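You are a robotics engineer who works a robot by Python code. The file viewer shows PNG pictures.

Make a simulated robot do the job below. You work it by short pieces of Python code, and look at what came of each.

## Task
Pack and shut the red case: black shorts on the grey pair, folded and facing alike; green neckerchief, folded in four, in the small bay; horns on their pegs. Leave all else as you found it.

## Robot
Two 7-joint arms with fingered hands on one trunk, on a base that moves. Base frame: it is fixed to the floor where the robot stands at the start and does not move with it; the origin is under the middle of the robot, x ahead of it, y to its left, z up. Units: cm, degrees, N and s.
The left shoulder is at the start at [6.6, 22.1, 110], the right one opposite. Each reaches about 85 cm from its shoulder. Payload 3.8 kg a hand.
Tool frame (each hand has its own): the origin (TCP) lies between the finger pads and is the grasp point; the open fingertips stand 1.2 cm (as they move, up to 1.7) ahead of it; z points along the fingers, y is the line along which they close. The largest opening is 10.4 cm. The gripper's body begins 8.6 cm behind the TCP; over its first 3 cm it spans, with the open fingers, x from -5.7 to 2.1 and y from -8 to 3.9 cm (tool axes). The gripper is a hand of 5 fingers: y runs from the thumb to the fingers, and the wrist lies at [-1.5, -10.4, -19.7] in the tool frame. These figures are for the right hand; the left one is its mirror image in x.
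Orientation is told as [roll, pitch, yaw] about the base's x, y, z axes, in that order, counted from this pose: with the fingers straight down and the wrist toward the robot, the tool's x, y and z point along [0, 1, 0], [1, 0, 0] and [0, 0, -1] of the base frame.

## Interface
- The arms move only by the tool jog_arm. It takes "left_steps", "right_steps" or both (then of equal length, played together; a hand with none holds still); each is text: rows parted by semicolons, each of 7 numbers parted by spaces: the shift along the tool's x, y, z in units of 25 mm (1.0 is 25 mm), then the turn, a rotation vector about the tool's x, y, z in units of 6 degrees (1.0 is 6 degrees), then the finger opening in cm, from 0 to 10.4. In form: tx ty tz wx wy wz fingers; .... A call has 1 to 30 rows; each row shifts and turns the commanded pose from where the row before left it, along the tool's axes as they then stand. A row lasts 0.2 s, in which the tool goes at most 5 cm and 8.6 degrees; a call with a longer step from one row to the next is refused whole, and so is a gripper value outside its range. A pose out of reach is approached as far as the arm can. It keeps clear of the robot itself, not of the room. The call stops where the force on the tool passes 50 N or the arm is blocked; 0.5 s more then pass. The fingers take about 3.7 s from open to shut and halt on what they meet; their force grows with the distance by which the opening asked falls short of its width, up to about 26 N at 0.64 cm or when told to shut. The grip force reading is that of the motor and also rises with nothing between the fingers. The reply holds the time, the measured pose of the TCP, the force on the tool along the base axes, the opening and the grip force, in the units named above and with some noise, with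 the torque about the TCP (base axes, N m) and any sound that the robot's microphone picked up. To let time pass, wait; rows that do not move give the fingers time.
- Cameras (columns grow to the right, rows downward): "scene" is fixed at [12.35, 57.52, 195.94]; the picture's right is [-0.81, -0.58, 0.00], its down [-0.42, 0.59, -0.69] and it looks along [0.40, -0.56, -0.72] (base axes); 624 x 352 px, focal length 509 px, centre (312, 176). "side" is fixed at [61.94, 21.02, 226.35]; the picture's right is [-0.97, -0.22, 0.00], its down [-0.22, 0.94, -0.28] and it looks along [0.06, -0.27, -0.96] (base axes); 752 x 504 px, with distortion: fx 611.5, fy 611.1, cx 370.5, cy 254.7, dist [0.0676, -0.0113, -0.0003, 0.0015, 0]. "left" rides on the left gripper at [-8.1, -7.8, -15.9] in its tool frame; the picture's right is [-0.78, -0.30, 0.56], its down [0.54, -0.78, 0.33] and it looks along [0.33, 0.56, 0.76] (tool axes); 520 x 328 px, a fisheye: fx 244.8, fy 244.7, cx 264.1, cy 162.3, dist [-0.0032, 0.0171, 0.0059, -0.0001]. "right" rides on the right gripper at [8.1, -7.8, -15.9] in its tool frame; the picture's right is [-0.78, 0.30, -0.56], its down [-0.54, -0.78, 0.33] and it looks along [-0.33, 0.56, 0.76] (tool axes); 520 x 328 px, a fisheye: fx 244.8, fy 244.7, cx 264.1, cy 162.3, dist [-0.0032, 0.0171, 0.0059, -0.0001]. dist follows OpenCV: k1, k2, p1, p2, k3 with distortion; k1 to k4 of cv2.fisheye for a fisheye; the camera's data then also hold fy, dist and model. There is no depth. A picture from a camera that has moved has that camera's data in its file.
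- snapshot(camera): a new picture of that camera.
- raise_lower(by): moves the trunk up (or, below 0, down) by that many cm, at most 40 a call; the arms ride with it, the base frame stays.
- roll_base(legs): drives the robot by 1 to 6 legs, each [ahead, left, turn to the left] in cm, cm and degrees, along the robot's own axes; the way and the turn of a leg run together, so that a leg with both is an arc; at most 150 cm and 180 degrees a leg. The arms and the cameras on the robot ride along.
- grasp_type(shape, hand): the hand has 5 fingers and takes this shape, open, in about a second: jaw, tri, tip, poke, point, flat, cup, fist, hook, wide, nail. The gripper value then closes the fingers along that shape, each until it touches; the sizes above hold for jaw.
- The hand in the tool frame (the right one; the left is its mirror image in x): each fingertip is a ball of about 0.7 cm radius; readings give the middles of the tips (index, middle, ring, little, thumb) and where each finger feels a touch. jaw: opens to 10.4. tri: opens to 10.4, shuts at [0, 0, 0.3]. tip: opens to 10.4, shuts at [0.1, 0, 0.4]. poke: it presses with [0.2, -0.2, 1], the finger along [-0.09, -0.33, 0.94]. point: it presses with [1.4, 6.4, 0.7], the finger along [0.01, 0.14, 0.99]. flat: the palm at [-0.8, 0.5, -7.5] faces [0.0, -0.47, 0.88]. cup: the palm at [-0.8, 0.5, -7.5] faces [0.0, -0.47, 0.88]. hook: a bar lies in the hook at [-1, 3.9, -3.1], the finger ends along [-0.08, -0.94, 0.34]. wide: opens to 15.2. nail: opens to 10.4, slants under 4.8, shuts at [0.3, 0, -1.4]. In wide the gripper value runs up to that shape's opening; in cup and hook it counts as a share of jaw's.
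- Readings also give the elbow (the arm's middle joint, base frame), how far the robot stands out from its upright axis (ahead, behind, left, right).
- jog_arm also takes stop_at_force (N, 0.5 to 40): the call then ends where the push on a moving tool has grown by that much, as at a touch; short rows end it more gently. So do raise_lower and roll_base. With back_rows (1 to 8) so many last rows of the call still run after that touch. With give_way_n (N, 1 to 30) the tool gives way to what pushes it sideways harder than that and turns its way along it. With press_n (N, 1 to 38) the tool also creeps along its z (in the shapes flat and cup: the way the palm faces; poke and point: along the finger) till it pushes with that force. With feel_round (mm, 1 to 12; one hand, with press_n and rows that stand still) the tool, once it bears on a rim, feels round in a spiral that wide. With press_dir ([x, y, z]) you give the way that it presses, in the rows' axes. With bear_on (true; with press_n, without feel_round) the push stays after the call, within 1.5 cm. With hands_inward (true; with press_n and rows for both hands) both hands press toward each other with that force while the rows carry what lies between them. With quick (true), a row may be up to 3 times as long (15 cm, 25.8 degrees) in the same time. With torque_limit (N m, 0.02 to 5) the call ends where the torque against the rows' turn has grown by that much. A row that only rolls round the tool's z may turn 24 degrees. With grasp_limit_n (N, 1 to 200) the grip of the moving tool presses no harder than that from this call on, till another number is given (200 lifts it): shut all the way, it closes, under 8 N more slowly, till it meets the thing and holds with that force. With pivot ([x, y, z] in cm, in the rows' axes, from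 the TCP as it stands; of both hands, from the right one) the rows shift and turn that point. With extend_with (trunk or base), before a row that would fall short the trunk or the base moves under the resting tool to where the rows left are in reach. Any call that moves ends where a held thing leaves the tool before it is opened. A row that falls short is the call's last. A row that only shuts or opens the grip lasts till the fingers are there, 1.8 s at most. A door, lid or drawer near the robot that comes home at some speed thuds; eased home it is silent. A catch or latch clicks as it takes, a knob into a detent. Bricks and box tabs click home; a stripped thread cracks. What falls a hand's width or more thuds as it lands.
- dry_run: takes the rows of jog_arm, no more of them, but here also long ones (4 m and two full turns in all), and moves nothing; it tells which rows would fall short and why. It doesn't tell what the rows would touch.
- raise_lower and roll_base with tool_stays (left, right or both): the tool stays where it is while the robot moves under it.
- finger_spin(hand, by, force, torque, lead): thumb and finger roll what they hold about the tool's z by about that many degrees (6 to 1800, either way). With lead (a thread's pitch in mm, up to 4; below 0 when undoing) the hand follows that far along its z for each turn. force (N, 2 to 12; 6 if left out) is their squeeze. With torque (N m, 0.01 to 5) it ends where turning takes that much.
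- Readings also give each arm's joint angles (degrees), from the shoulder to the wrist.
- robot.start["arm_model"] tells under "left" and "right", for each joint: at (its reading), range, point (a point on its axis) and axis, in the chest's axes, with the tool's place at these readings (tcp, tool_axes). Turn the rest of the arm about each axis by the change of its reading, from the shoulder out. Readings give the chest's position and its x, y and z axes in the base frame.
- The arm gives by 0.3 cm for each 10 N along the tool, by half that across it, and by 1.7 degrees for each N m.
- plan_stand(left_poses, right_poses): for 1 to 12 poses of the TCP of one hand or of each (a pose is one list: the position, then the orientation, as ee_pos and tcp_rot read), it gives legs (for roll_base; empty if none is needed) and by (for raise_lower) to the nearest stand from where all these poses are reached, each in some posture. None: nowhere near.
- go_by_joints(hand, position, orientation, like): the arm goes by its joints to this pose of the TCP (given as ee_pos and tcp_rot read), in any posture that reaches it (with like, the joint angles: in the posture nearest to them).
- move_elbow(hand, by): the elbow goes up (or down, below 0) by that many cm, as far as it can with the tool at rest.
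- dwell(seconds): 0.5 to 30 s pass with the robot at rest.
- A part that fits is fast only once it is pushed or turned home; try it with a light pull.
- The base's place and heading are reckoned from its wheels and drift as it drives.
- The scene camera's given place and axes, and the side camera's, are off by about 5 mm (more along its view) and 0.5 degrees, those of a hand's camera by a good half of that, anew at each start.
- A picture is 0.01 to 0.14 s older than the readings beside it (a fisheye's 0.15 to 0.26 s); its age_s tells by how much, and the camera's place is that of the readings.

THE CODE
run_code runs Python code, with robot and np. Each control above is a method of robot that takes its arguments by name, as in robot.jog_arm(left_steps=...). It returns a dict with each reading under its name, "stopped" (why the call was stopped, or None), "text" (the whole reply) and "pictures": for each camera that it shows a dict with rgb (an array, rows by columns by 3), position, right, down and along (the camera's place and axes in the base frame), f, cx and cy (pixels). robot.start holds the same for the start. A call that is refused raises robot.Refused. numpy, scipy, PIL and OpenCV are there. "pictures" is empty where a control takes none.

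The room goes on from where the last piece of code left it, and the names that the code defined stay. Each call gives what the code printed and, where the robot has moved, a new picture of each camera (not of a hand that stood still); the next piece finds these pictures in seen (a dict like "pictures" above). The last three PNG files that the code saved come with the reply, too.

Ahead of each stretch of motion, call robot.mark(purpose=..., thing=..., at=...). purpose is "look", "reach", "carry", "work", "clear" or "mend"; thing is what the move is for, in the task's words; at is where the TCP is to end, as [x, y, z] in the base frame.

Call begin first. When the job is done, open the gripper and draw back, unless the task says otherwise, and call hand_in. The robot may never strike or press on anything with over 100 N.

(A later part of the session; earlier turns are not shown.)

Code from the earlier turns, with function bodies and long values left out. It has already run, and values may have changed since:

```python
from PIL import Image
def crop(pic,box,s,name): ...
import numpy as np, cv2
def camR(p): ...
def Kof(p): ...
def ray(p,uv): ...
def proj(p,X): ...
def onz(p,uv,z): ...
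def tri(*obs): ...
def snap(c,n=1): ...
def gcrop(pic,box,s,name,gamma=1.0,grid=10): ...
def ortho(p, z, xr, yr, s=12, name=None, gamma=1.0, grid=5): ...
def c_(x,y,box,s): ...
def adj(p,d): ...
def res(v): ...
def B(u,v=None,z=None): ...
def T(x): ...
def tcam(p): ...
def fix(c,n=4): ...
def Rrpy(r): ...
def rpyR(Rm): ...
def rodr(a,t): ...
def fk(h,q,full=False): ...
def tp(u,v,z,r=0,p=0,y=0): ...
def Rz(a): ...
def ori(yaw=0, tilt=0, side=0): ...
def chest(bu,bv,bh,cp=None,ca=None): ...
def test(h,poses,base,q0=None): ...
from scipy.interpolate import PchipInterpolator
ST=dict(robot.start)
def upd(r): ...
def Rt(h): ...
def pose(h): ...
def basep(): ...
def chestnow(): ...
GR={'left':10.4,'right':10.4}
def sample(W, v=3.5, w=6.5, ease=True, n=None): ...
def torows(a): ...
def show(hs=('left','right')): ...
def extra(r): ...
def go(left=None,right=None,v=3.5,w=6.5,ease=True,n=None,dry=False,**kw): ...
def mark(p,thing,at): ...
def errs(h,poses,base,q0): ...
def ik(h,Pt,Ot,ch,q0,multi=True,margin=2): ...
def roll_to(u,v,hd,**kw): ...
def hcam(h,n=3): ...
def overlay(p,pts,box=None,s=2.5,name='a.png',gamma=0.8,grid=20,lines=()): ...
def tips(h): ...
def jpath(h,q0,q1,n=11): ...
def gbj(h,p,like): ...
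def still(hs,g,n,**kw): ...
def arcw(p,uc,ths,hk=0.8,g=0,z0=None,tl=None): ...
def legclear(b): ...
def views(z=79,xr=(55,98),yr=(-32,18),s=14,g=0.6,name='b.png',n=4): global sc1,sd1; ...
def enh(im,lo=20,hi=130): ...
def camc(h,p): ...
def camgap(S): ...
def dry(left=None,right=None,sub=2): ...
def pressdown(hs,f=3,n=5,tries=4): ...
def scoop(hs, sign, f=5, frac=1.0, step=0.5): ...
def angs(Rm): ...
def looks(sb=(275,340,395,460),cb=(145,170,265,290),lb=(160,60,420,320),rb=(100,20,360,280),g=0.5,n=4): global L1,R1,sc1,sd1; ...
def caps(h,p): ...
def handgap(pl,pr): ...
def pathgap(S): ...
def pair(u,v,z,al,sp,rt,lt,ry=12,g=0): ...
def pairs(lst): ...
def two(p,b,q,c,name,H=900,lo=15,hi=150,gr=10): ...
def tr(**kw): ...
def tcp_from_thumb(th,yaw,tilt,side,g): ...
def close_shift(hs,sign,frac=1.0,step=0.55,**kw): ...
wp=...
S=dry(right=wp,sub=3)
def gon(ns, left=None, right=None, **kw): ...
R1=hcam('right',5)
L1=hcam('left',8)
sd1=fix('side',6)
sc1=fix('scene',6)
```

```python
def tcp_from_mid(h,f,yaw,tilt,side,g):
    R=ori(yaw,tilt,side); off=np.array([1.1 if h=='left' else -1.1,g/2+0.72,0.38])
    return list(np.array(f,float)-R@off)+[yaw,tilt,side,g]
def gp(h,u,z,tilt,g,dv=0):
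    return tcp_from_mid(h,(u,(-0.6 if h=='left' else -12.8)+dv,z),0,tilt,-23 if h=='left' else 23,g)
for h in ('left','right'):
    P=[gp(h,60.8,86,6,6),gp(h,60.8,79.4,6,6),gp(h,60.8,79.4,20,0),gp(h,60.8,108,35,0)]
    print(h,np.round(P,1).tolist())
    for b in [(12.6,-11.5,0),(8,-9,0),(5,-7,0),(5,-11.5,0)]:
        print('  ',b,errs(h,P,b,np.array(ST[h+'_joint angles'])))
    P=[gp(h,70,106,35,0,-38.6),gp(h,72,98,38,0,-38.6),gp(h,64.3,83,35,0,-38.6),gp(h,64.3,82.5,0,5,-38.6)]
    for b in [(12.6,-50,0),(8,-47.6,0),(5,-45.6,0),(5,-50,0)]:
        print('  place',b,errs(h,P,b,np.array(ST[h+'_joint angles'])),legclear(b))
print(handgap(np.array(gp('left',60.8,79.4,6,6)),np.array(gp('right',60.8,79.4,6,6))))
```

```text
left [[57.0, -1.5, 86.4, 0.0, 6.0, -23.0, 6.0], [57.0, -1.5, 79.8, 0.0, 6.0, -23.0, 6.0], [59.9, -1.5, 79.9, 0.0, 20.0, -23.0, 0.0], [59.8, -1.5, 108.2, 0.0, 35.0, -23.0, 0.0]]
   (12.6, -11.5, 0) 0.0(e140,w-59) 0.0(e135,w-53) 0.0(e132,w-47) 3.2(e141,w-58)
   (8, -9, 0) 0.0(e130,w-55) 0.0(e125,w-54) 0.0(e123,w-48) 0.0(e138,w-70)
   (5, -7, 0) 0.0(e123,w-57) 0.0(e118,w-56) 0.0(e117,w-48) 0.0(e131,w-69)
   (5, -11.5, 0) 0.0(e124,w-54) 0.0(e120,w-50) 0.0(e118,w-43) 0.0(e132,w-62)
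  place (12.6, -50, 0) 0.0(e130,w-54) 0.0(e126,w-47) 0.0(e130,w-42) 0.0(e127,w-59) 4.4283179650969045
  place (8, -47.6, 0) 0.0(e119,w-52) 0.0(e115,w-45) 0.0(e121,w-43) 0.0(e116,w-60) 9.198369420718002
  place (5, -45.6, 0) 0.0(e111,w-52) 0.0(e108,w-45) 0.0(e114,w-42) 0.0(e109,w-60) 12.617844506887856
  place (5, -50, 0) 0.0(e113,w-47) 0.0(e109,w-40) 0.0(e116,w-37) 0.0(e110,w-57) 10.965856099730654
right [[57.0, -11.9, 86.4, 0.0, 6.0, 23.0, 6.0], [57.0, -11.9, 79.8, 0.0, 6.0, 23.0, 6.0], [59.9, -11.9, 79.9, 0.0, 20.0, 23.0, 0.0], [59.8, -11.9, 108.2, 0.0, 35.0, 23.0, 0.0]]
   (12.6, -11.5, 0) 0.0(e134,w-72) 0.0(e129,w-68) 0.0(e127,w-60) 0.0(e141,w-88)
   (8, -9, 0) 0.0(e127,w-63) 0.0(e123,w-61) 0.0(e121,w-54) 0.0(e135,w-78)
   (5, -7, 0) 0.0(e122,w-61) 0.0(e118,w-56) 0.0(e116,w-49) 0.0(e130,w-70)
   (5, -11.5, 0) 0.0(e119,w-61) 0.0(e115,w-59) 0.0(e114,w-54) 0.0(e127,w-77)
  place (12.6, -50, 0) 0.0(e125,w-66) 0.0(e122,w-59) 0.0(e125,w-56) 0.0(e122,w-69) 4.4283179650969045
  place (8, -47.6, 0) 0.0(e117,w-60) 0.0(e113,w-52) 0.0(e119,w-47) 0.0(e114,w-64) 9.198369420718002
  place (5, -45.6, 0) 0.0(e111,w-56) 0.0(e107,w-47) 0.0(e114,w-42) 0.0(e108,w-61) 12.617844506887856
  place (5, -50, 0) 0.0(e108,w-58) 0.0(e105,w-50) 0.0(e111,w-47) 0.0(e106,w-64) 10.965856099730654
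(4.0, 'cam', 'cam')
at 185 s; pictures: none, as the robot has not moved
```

```python
mark('reach','black shorts',(57,-6.7,86.4))
r=roll_to(5.5,-9,0)
Lw=[[53,13,96,-10,0,-14,5.5],[56,3,90.5,-2,5,-23,6],gp('left',60.8,85.5,6,6)]
Rw=[[64,-6,92,0,10,16,6.3],[58,-11.4,89.5,0,7,23,6],gp('right',60.8,85.5,6,6)]
S=dry(left=Lw,right=Rw,sub=4); print(pathgap(S))
```

```text
t 186.6 stopped None base [ 5.7 -9.1  0.2]
  left [50.85, 19.27, 99.93, -20.1, -5.0, -0.1] w 4.44 gf 0.0 F [0.8, -0.4, 0.3] q [108.0, 84.0, -77.0, 125.0, 90.0, -76.0, 22.0]
  right [73.59, 5.42, 92.2, 0.0, 14.8, 0.0] w 6.33 gf 0.0 F [0.1, 0.3, -0.1] q [101.0, -7.0, -91.0, 56.0, 42.0, -69.0, 74.0]
12 rows: every row is in reach
(4.0, 'cam', 'cam')
at 187 s; pictures: scene, right, left, side
```

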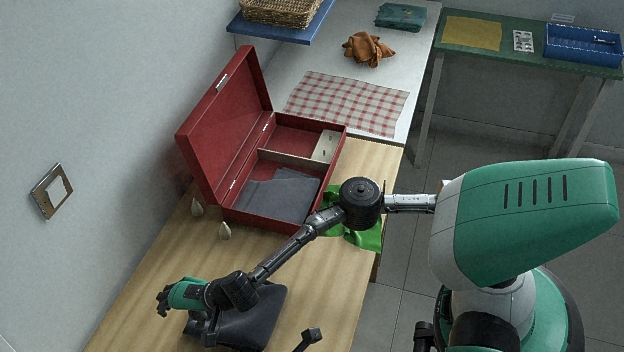

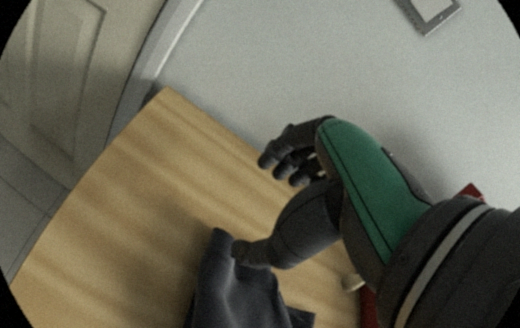

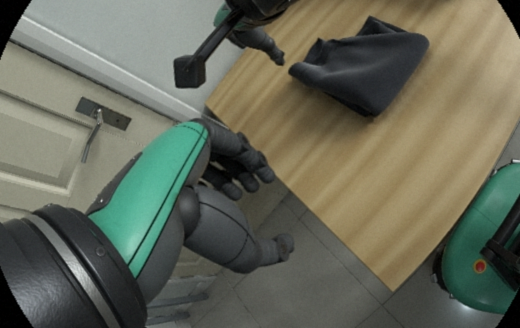

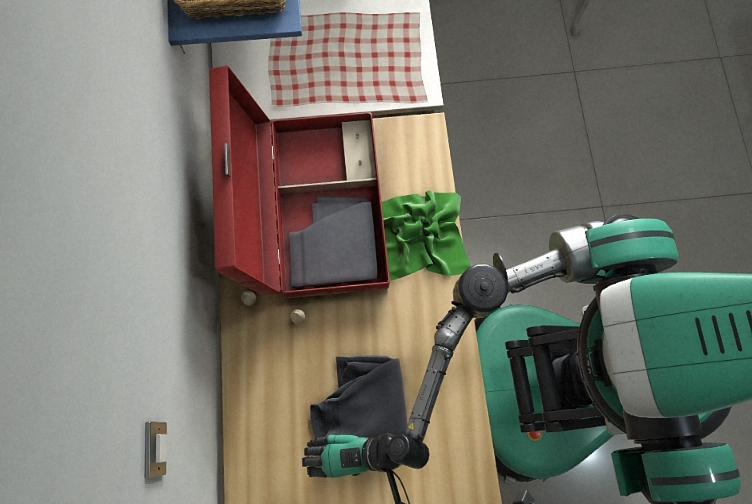

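```python
r=go(left=Lw,right=Rw,v=3.2,w=6)
views(z=81,xr=(45,85),yr=(-25,12),s=18,name='b.png')
R1=hcam('right',5); L1=hcam('left',5)
a=overlay(L1,list(tips('left'))+list(tips('right'))+[np.array([56.2,2.3,80]),np.array([56.2,-15.5,80])],(60,0,460,328),2.3,None,0.55,20)
b=overlay(R1,list(tips('left'))+list(tips('right'))+[np.array([56.2,2.3,80]),np.array([56.2,-15.5,80])],(60,0,460,328),2.3,None,0.55,20)
Image.fromarray(np.hstack([a,b])).save('a.png')
print(tips('left').round(1),tips('right').round(1))
```

```text
| left joints allow a turn about the tool's z of: [40.0, -110.0]
   | right joints allow a turn about the tool's z of: [110.0, -40.0]
t 189.4 stopped None base [ 5.7 -9.1  0.2]
  left [56.92, -1.53, 85.91, -0.1, 6.1, -23.0] w 5.94 gf 0.1 F [0.5, -0.2, 0.4] q [87.0, 57.0, -89.0, 125.0, 38.0, -54.0, 90.0]
  right [56.94, -11.98, 85.94, -0.1, 6.2, 22.8] w 6.0 gf 0.2 F [0.1, 0.2, 0.7] q [86.0, 51.0, -87.0, 124.0, 36.0, -59.0, 92.0]
[[60.6 -2.2 86.1]
 [60.7 -0.7 85.6]
 [60.7  1.  85.1]
 [60.9  2.9 85.8]
 [53.2 -1.7 85.2]] [[ 60.7 -11.3  86.2]
 [ 60.7 -12.8  85.5]
 [ 60.9 -14.6  85.3]
 [ 61.  -16.3  86. ]
 [ 53.2 -11.9  85.3]]
at 189 s; pictures: scene, right, left, side, b.png, a.png
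```

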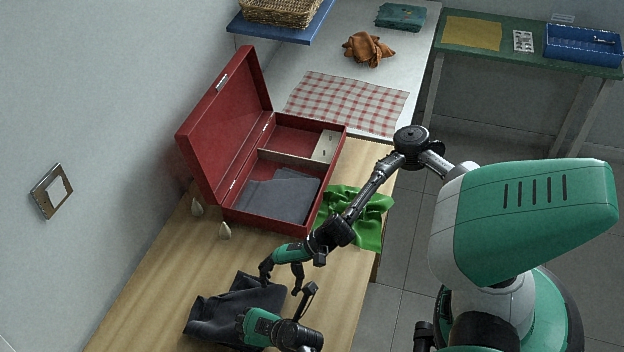

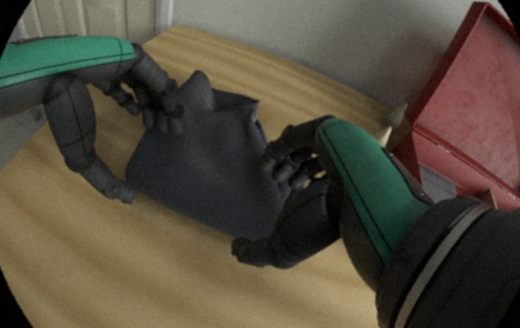

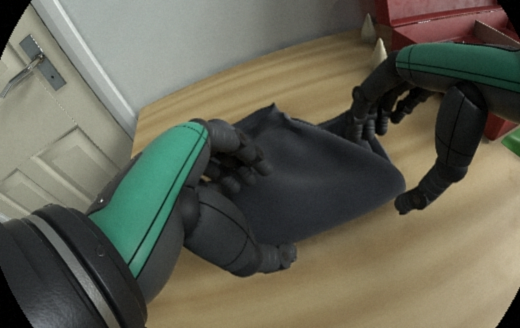

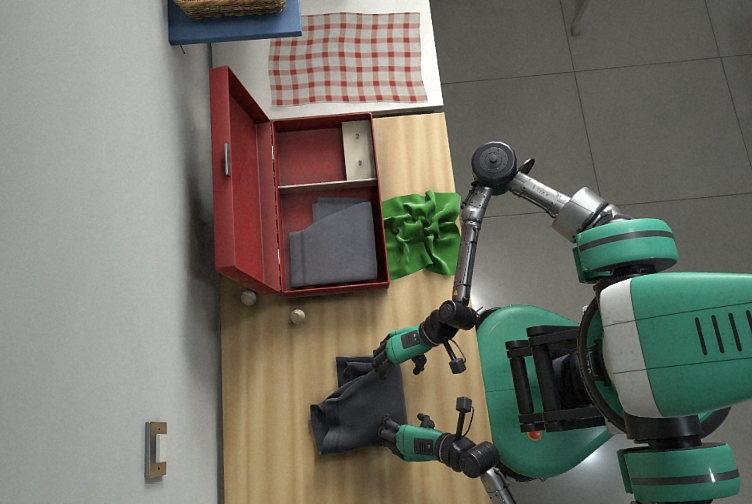

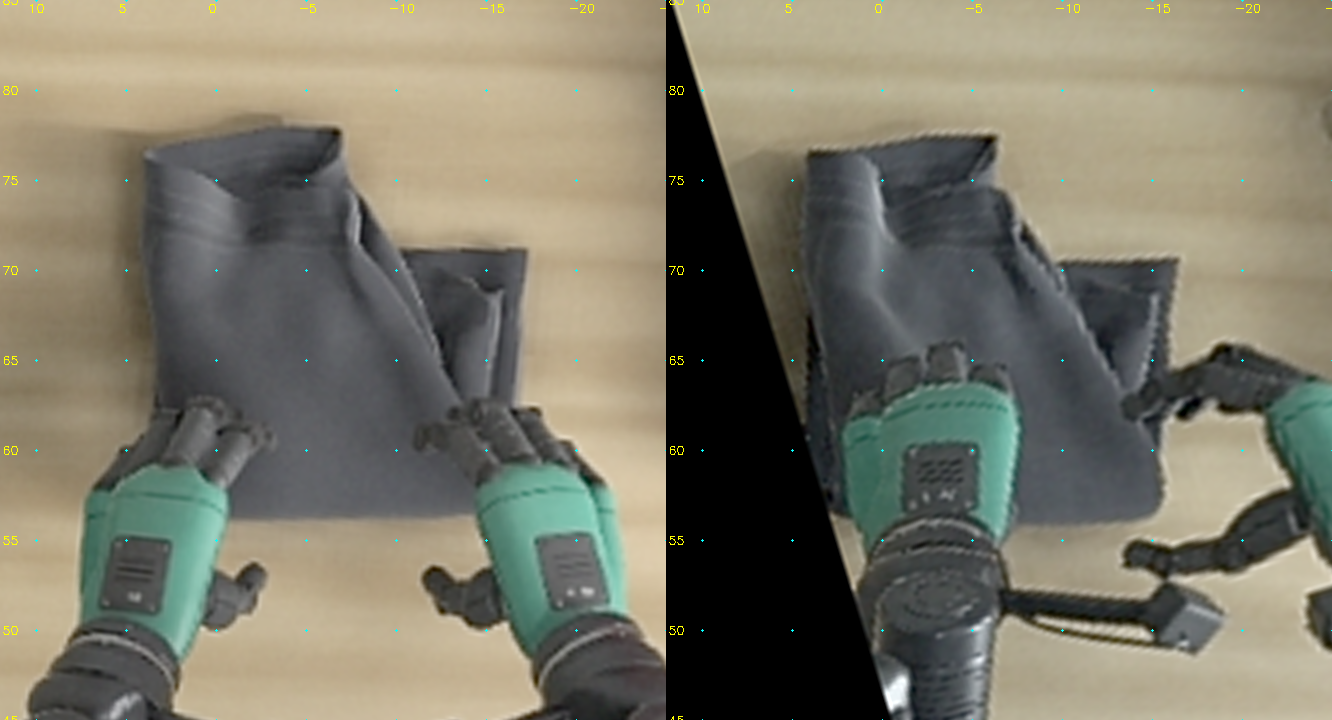

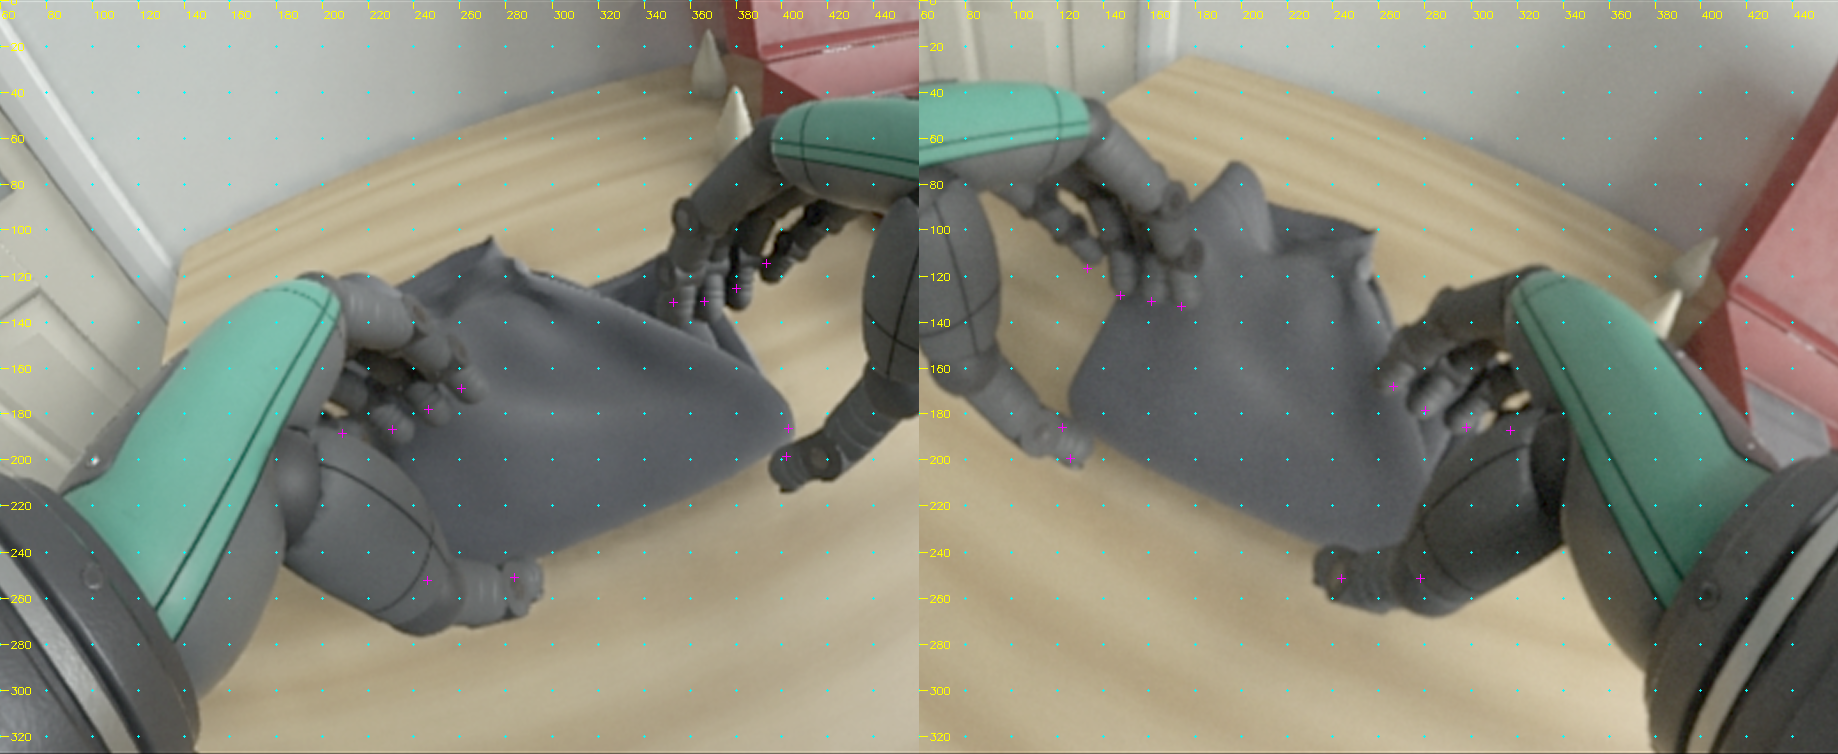

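```python
mark('reach','black shorts',(57,-6.7,79.8))
r=go(left=[gp('left',61.0,80.1,5,6,0.4)],right=[gp('right',61.0,80.1,5,6,-0.1)],v=1.8,stop_at_force=8)
pressdown(('left','right'),3,5)
print(tips('left').round(1),tips('right').round(1))
print([l for l in ST['text'].split('\n') if 'touch' in l] if 'text' in ST else '')
R1=hcam('right',5); L1=hcam('left',5)
two(L1,(160,80,460,300),R1,(60,80,360,300),'a.png',H=700,lo=10,hi=150,gr=20)
```

```text
| left joints allow a turn about the tool's z of: [40.0, -120.0]
   | right joints allow a turn about the tool's z of: [110.0, -360.0]
t 192.1 stopped None base [ 5.7 -9.1  0.2]
  left [57.24, -1.01, 80.62, -0.1, 5.2, -23.2] w 5.97 gf 0.2 F [0.5, -0.7, 1.8] q [82.0, 56.0, -92.0, 121.0, 31.0, -49.0, 92.0]
  right [57.18, -11.96, 80.57, 0.3, 5.0, 23.1] w 6.0 gf 0.2 F [0.1, 0.4, 0.5] q [81.0, 50.0, -90.0, 120.0, 30.0, -54.0, 94.0]
   | left joints allow a turn about the tool's z of: [40.0, -120.0]
   | right joints allow a turn about the tool's z of: [110.0, -360.0]
t 197.4 stopped None base [ 5.7 -9.1  0.2]
  left [57.24, -1.15, 80.35, -0.1, 5.4, -23.2] w 5.94 gf 0.0 F [0.8, -0.1, 3.1] q [82.0, 55.0, -92.0, 120.0, 30.0, -49.0, 93.0]
  right [57.24, -11.69, 79.9, 0.3, 5.2, 23.0] w 6.0 gf 0.1 F [0.5, 0.5, 2.4] q [80.0, 49.0, -90.0, 119.0, 29.0, -54.0, 94.0]
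[[61.  -1.8 80.5]
 [61.  -0.4 79.9]
 [61.1  1.5 79.6]
 [61.3  3.3 80.1]
 [53.5 -1.3 79.7]] [[ 61.  -11.   80.1]
 [ 61.  -12.5  79.5]
 [ 61.1 -14.2  79.2]
 [ 61.3 -15.9  79.8]
 [ 53.5 -11.6  79.3]]
[]
at 197 s; pictures: scene, right, left, side, a.png
```

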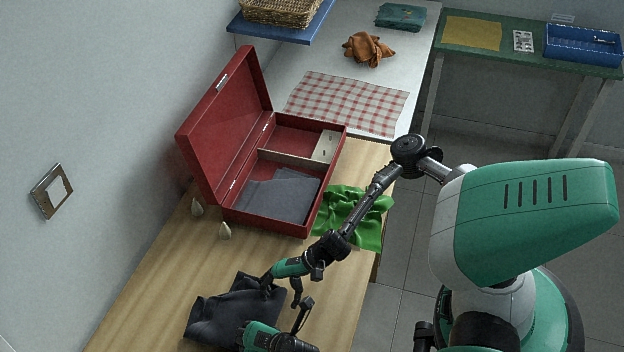

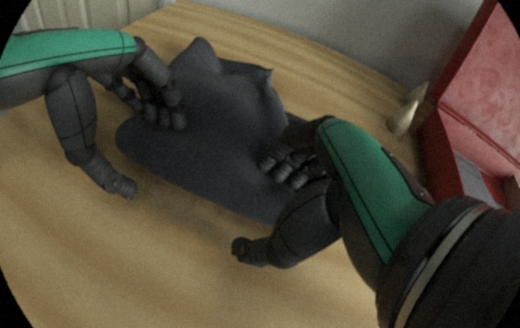

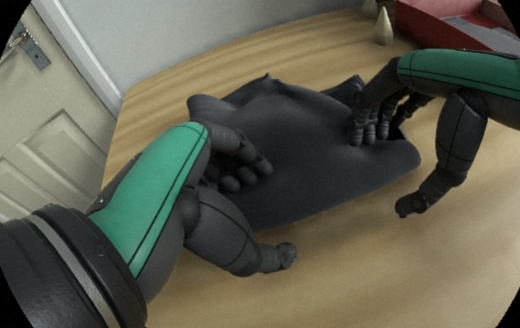

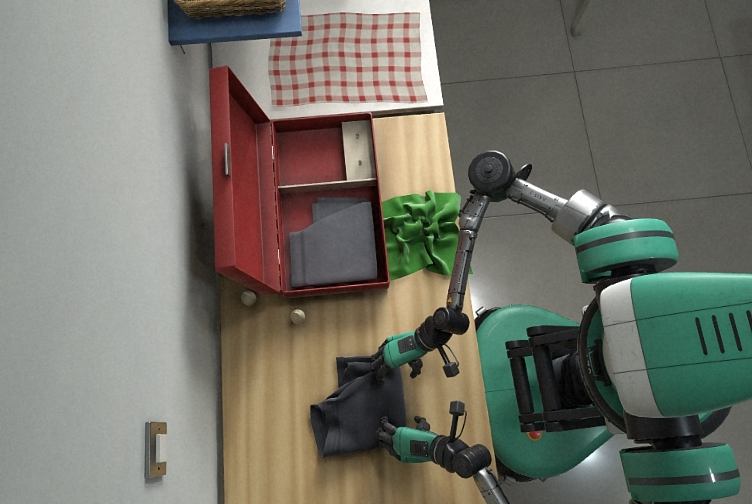

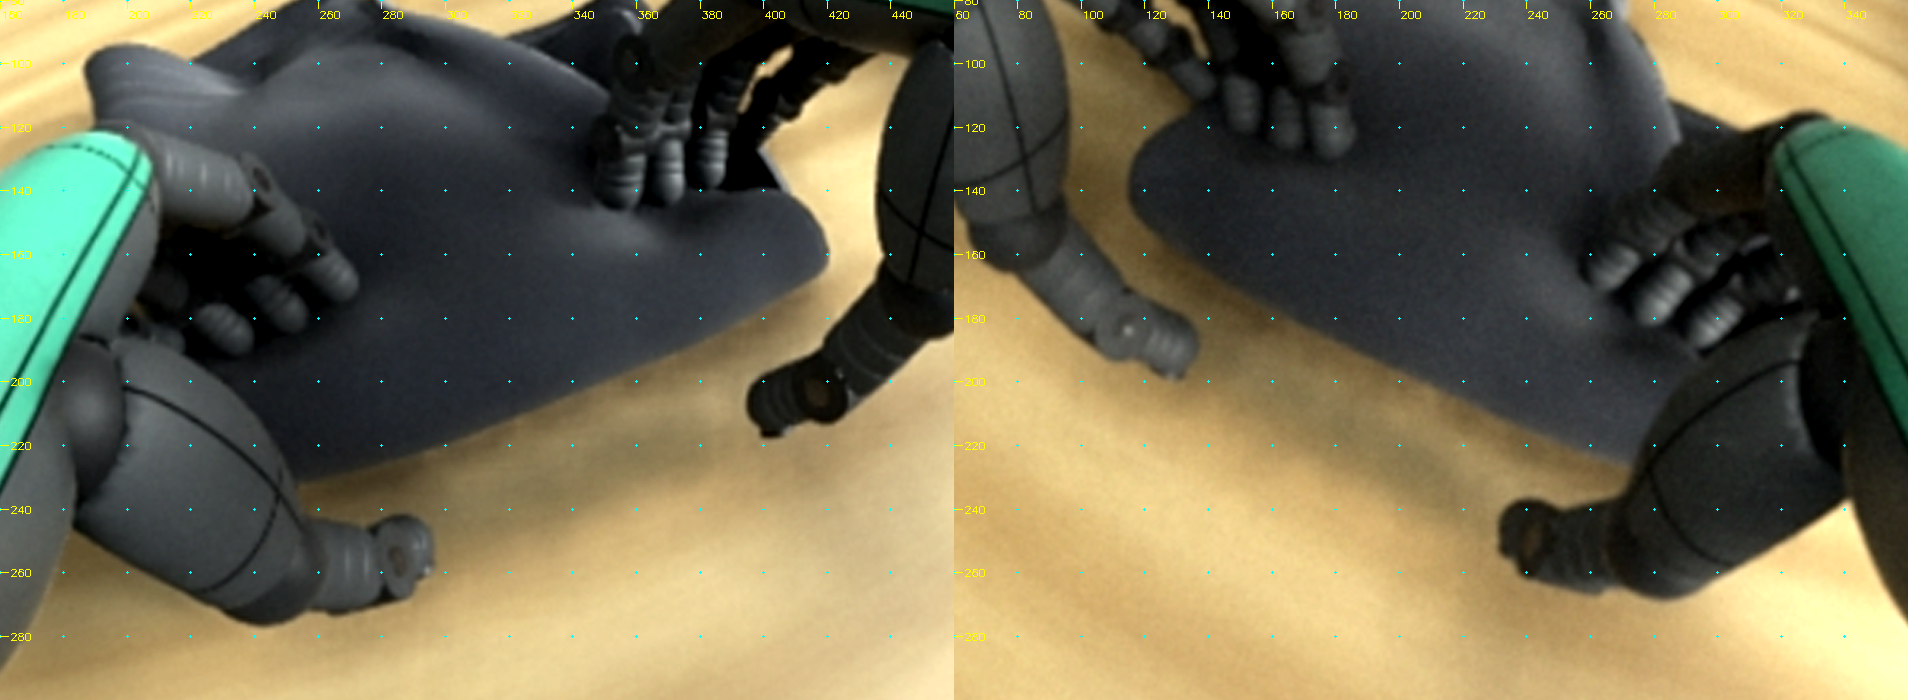

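```python
mark('work','black shorts',(60,-6.4,80))
f={h:tips(h)[1] for h in ('left','right')}
W={h:[tcp_from_mid(h,f[h]-[0,0,0.05],0,t,-23 if h=='left' else 23,g) for t,g in((13.5,4.5),(20,2.6),(27,1.0),(30,0))] for h in f}
r=gon([3,4,3,3],**W,press_n=3)
still(('left','right'),0,2)
print(tips('left').round(1),tips('right').round(1))
R1=hcam('right',5); L1=hcam('left',5)
two(L1,(160,60,460,300),R1,(60,60,360,300),'a.png',H=700,lo=10,hi=150,gr=20)
views(z=81,xr=(45,85),yr=(-25,12),s=18,name='b.png')
```

```text
| left joints allow a turn about the tool's z of: [320.0, -130.0]
   | right joints allow a turn about the tool's z of: [120.0, -330.0]
t 200.5 stopped None base [ 5.7 -9.1  0.2]
  left [59.9, -1.1, 80.38, -0.2, 29.5, -23.0] w 0.69 gf 25.3 F [0.1, -0.8, 2.8] q [67.0, 55.0, -88.0, 120.0, -15.0, -47.0, 110.0]
  right [59.95, -11.52, 79.77, -0.1, 29.6, 23.4] w 1.47 gf 12.0 F [-0.5, 0.9, 1.9] q [67.0, 48.0, -89.0, 118.0, -15.0, -52.0, 109.0]
   | left joints allow a turn about the tool's z of: [320.0, -130.0]
   | right joints allow a turn about the tool's z of: [120.0, -330.0]
t 201.4 stopped None base [ 5.7 -9.1  0.2]
  left [59.91, -1.14, 80.38, 0.1, 29.8, -22.8] w 0.42 gf 26.1 F [0.7, -0.7, 3.9] q [66.0, 55.0, -88.0, 120.0, -15.0, -48.0, 110.0]
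  right [59.96, -11.54, 79.75, -0.1, 29.6, 23.4] w 1.47 gf 11.8 F [-0.6, 1.0, 1.7] q [67.0, 48.0, -89.0, 118.0, -15.0, -52.0, 109.0]
[[60.9 -1.5 80.5]
 [60.9 -0.3 80.1]
 [61.   1.4 79.6]
 [60.7  3.3 80.1]
 [59.1 -1.5 79.8]] [[ 61.2 -10.9  80.3]
 [ 61.6 -12.5  79.9]
 [ 61.6 -14.1  79.4]
 [ 61.4 -16.   79.8]
 [ 59.4 -11.4  79.5]]
at 201 s; pictures: scene, right, left, side, a.png, b.png
```

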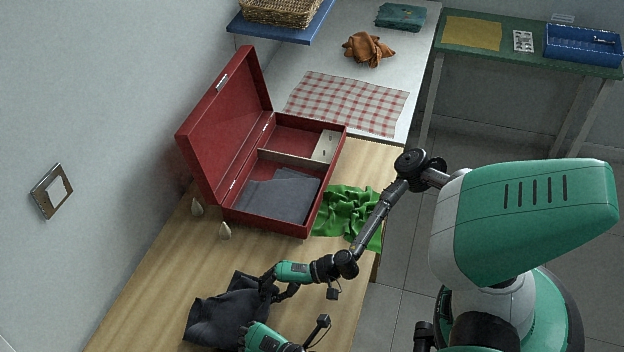

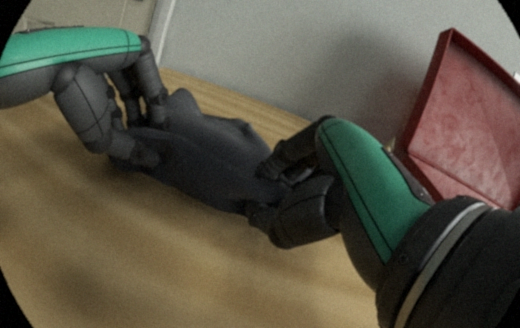

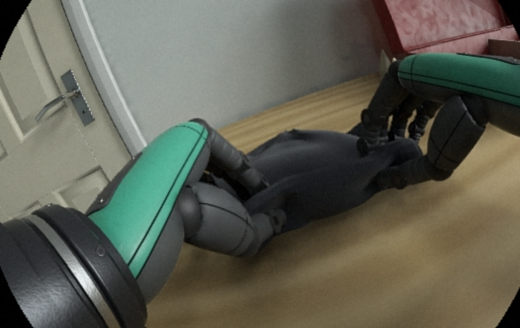

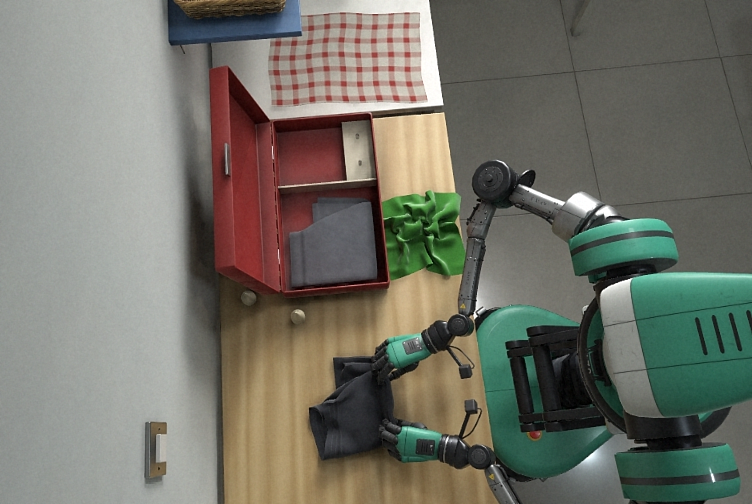

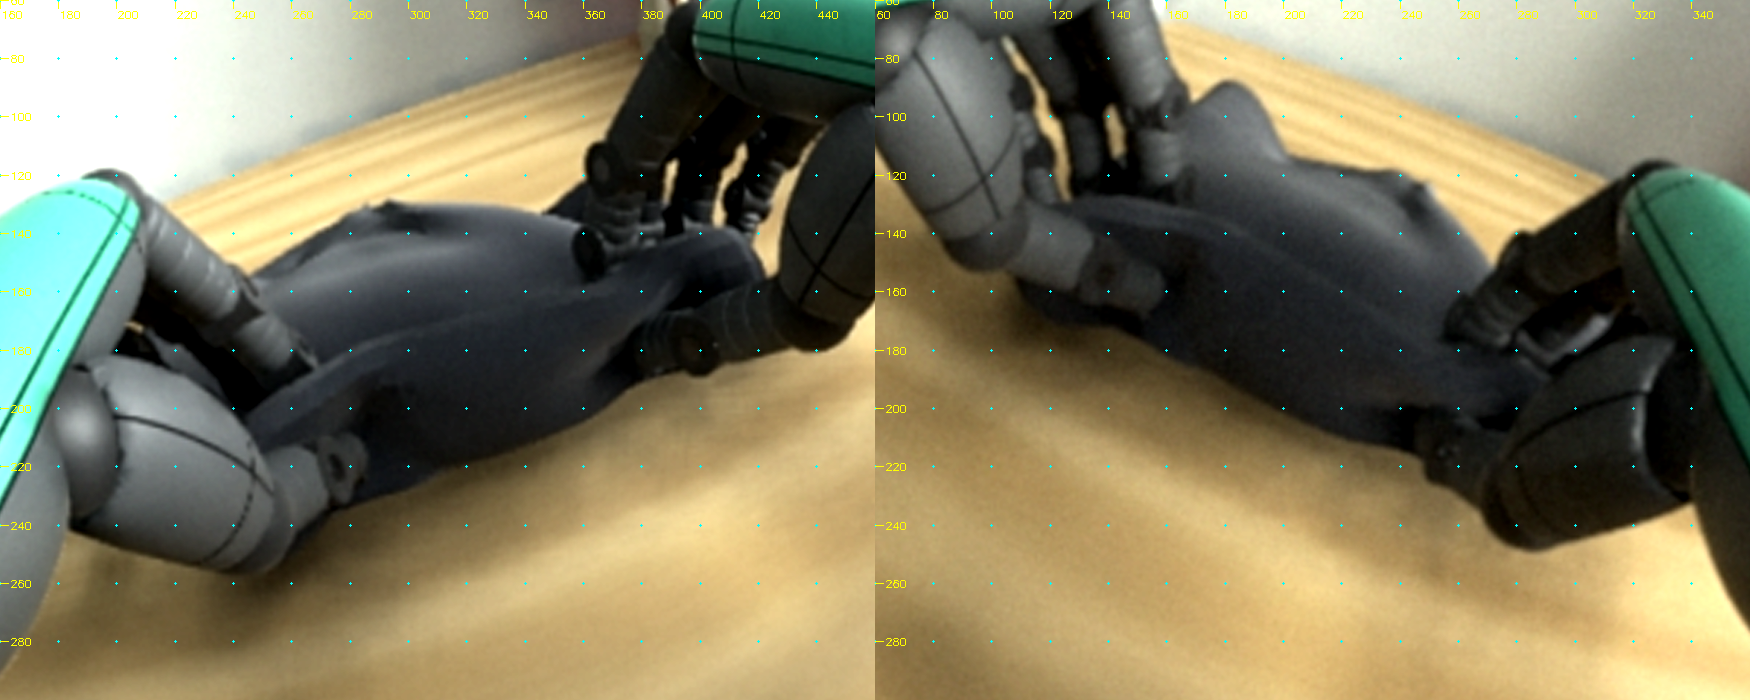

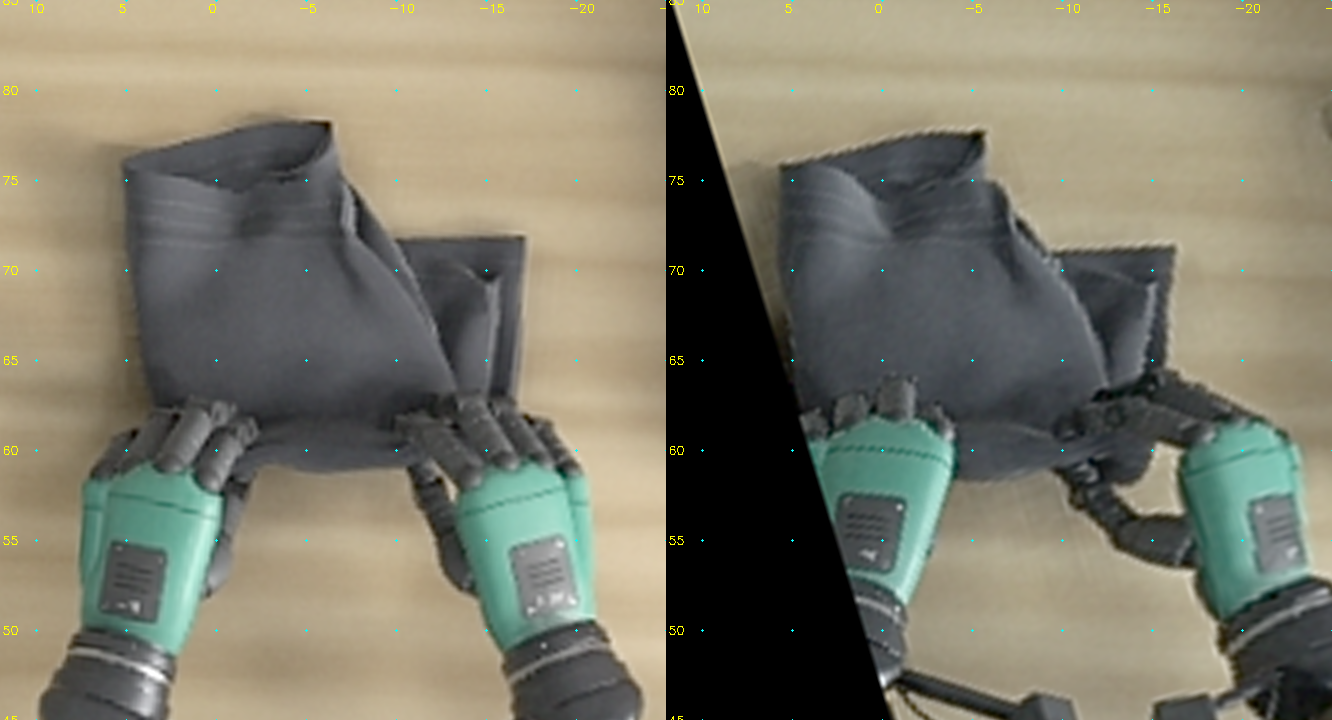

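```python
mark('carry','black shorts',(64,-45,84))
r=go(left=[[61,-1.1,89,0,32,-23,0]],right=[[61,-11.6,88.6,0,32,23,0]],v=1.8)
R1=hcam('right',5); L1=hcam('left',5)
two(L1,(160,60,460,300),R1,(60,60,360,300),'a.png',H=700,lo=10,hi=150,gr=20)
views(z=81,xr=(45,85),yr=(-25,12),s=18,name='b.png')
```

```text
| left joints allow a turn about the tool's z of: [330.0, -110.0]
   | right joints allow a turn about the tool's z of: [110.0, -340.0]
t 204.0 stopped None base [ 5.7 -9.1  0.2]
  left [61.12, -1.12, 88.89, -0.2, 31.6, -22.8] w 0.39 gf 25.8 F [0.1, -0.8, 0.0] q [76.0, 58.0, -85.0, 126.0, -1.0, -50.0, 102.0]
  right [60.99, -11.59, 88.46, -0.4, 32.0, 23.0] w 1.44 gf 11.3 F [0.6, 1.4, -0.1] q [76.0, 50.0, -85.0, 125.0, -2.0, -57.0, 102.0]
at 204 s; pictures: scene, right, left, side, a.png, b.png
```

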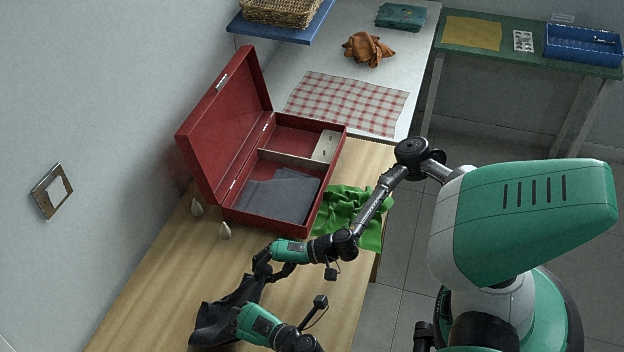

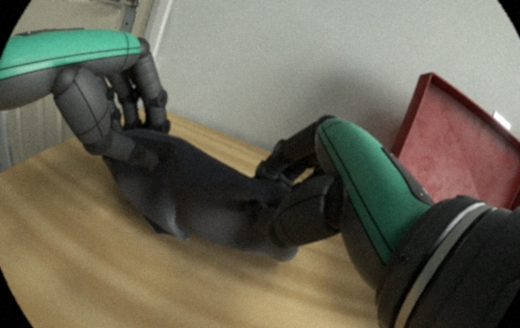

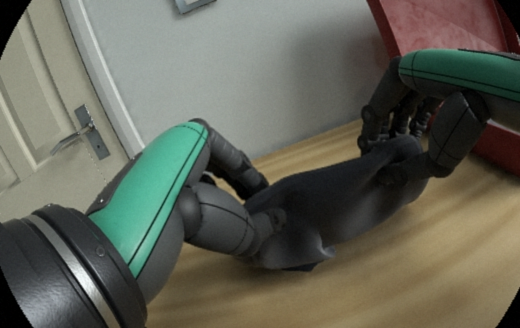

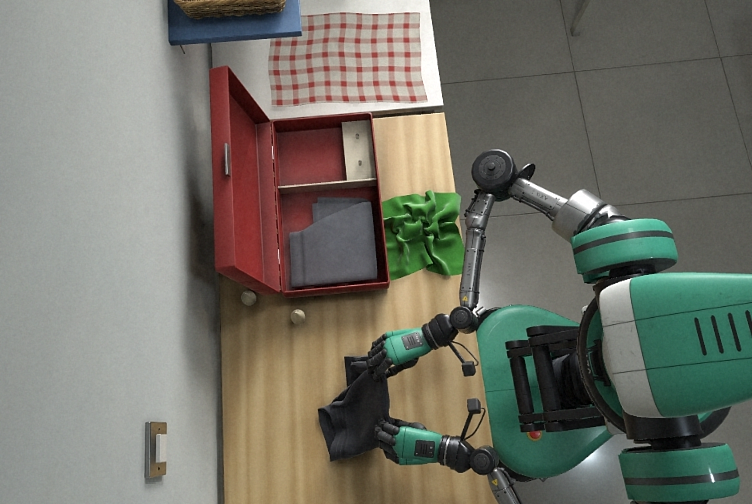

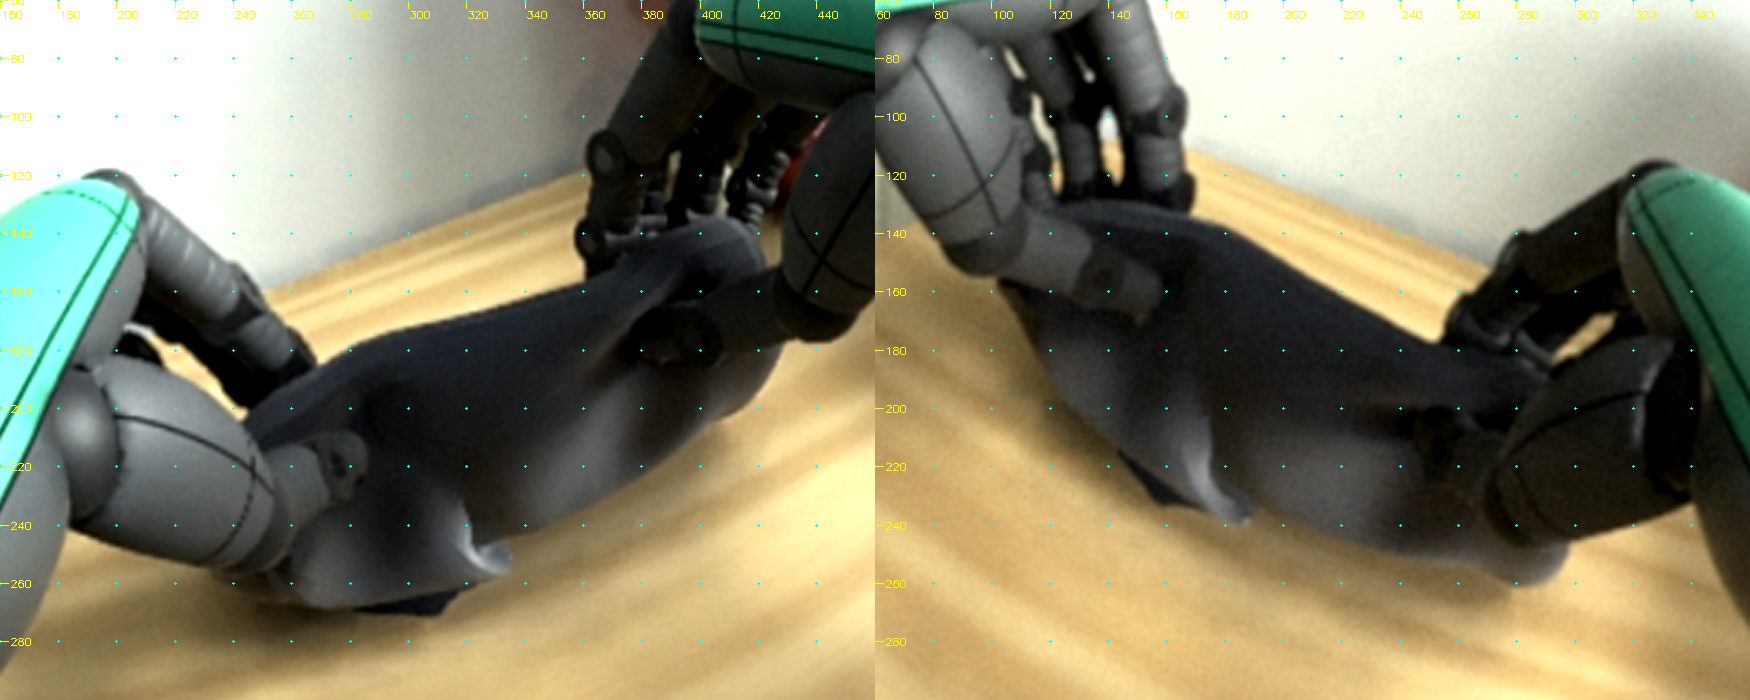

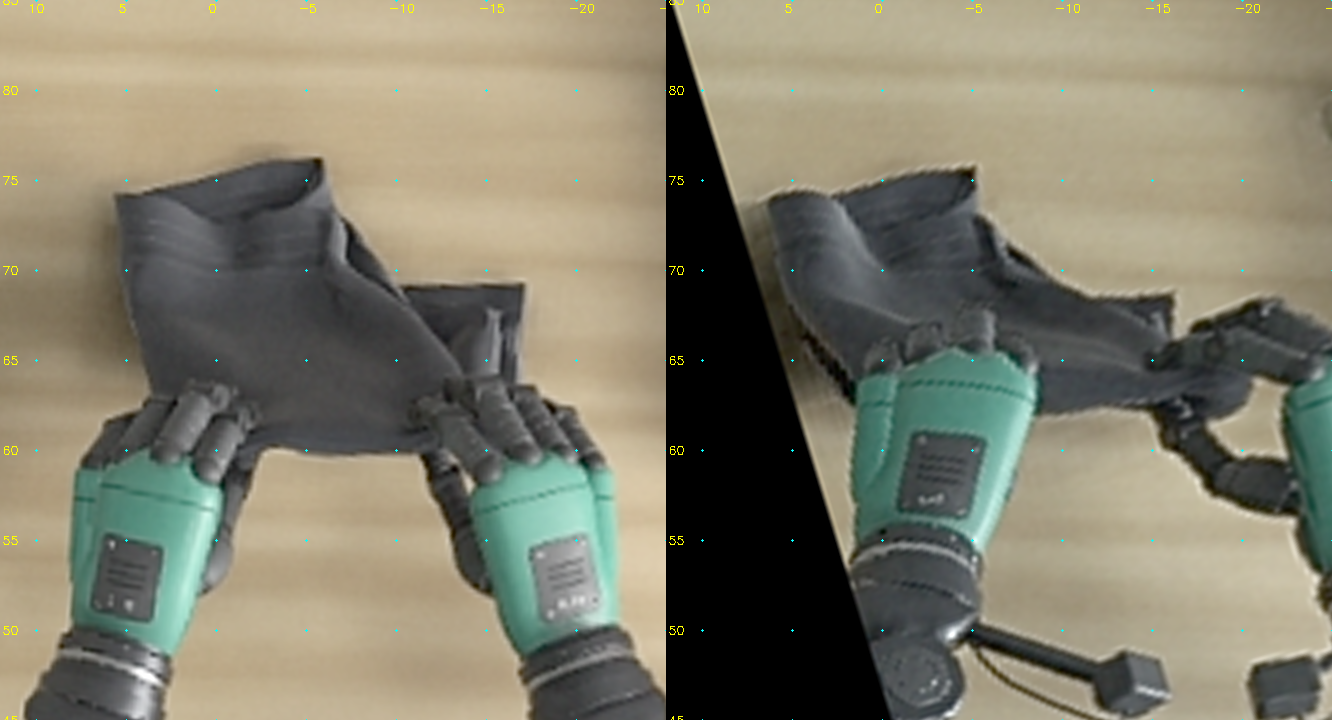

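```python
Lw=[[63,-1.1,97,0,36,-23,0],[66,-1.1,105,0,42,-23,0]]; Rw=[[62.7,-11.7,97,0,36,23,0],[65.4,-11.7,105,0,42,23,0]]
S=dry(left=Lw,right=Rw,sub=3); print(pathgap(S))
r=go(left=Lw,right=Rw,v=2.5)
R1=hcam('right',5); L1=hcam('left',5)
two(L1,(160,100,460,328),R1,(60,100,360,328),'a.png',H=700,lo=10,hi=150,gr=20)
sd1=fix('side',4); sc1=fix('scene',4)
two(sd1,(290,330,450,490),sc1,(170,200,330,352),'b.png',H=800,lo=10,hi=170,gr=10)
```

```text
6 rows: every row is in reach
(3.9, 'cam', 'cam')
   | left joints allow a turn about the tool's z of: [340.0, -110.0]
   | right joints allow a turn about the tool's z of: [110.0, -350.0]
t 207.0 stopped None base [ 5.7 -9.1  0.2]
  left [65.92, -1.08, 104.94, 0.1, 42.0, -23.1] w 0.39 gf 26.1 F [-0.2, -0.8, -0.1] q [91.0, 56.0, -77.0, 124.0, 14.0, -50.0, 91.0]
  right [65.4, -11.64, 104.99, 0.0, 41.9, 23.0] w 1.17 gf 11.6 F [0.1, 1.3, -0.4] q [92.0, 49.0, -76.0, 123.0, 14.0, -57.0, 91.0]
at 209 s; pictures: scene, right, left, side, a.png, b.png
```

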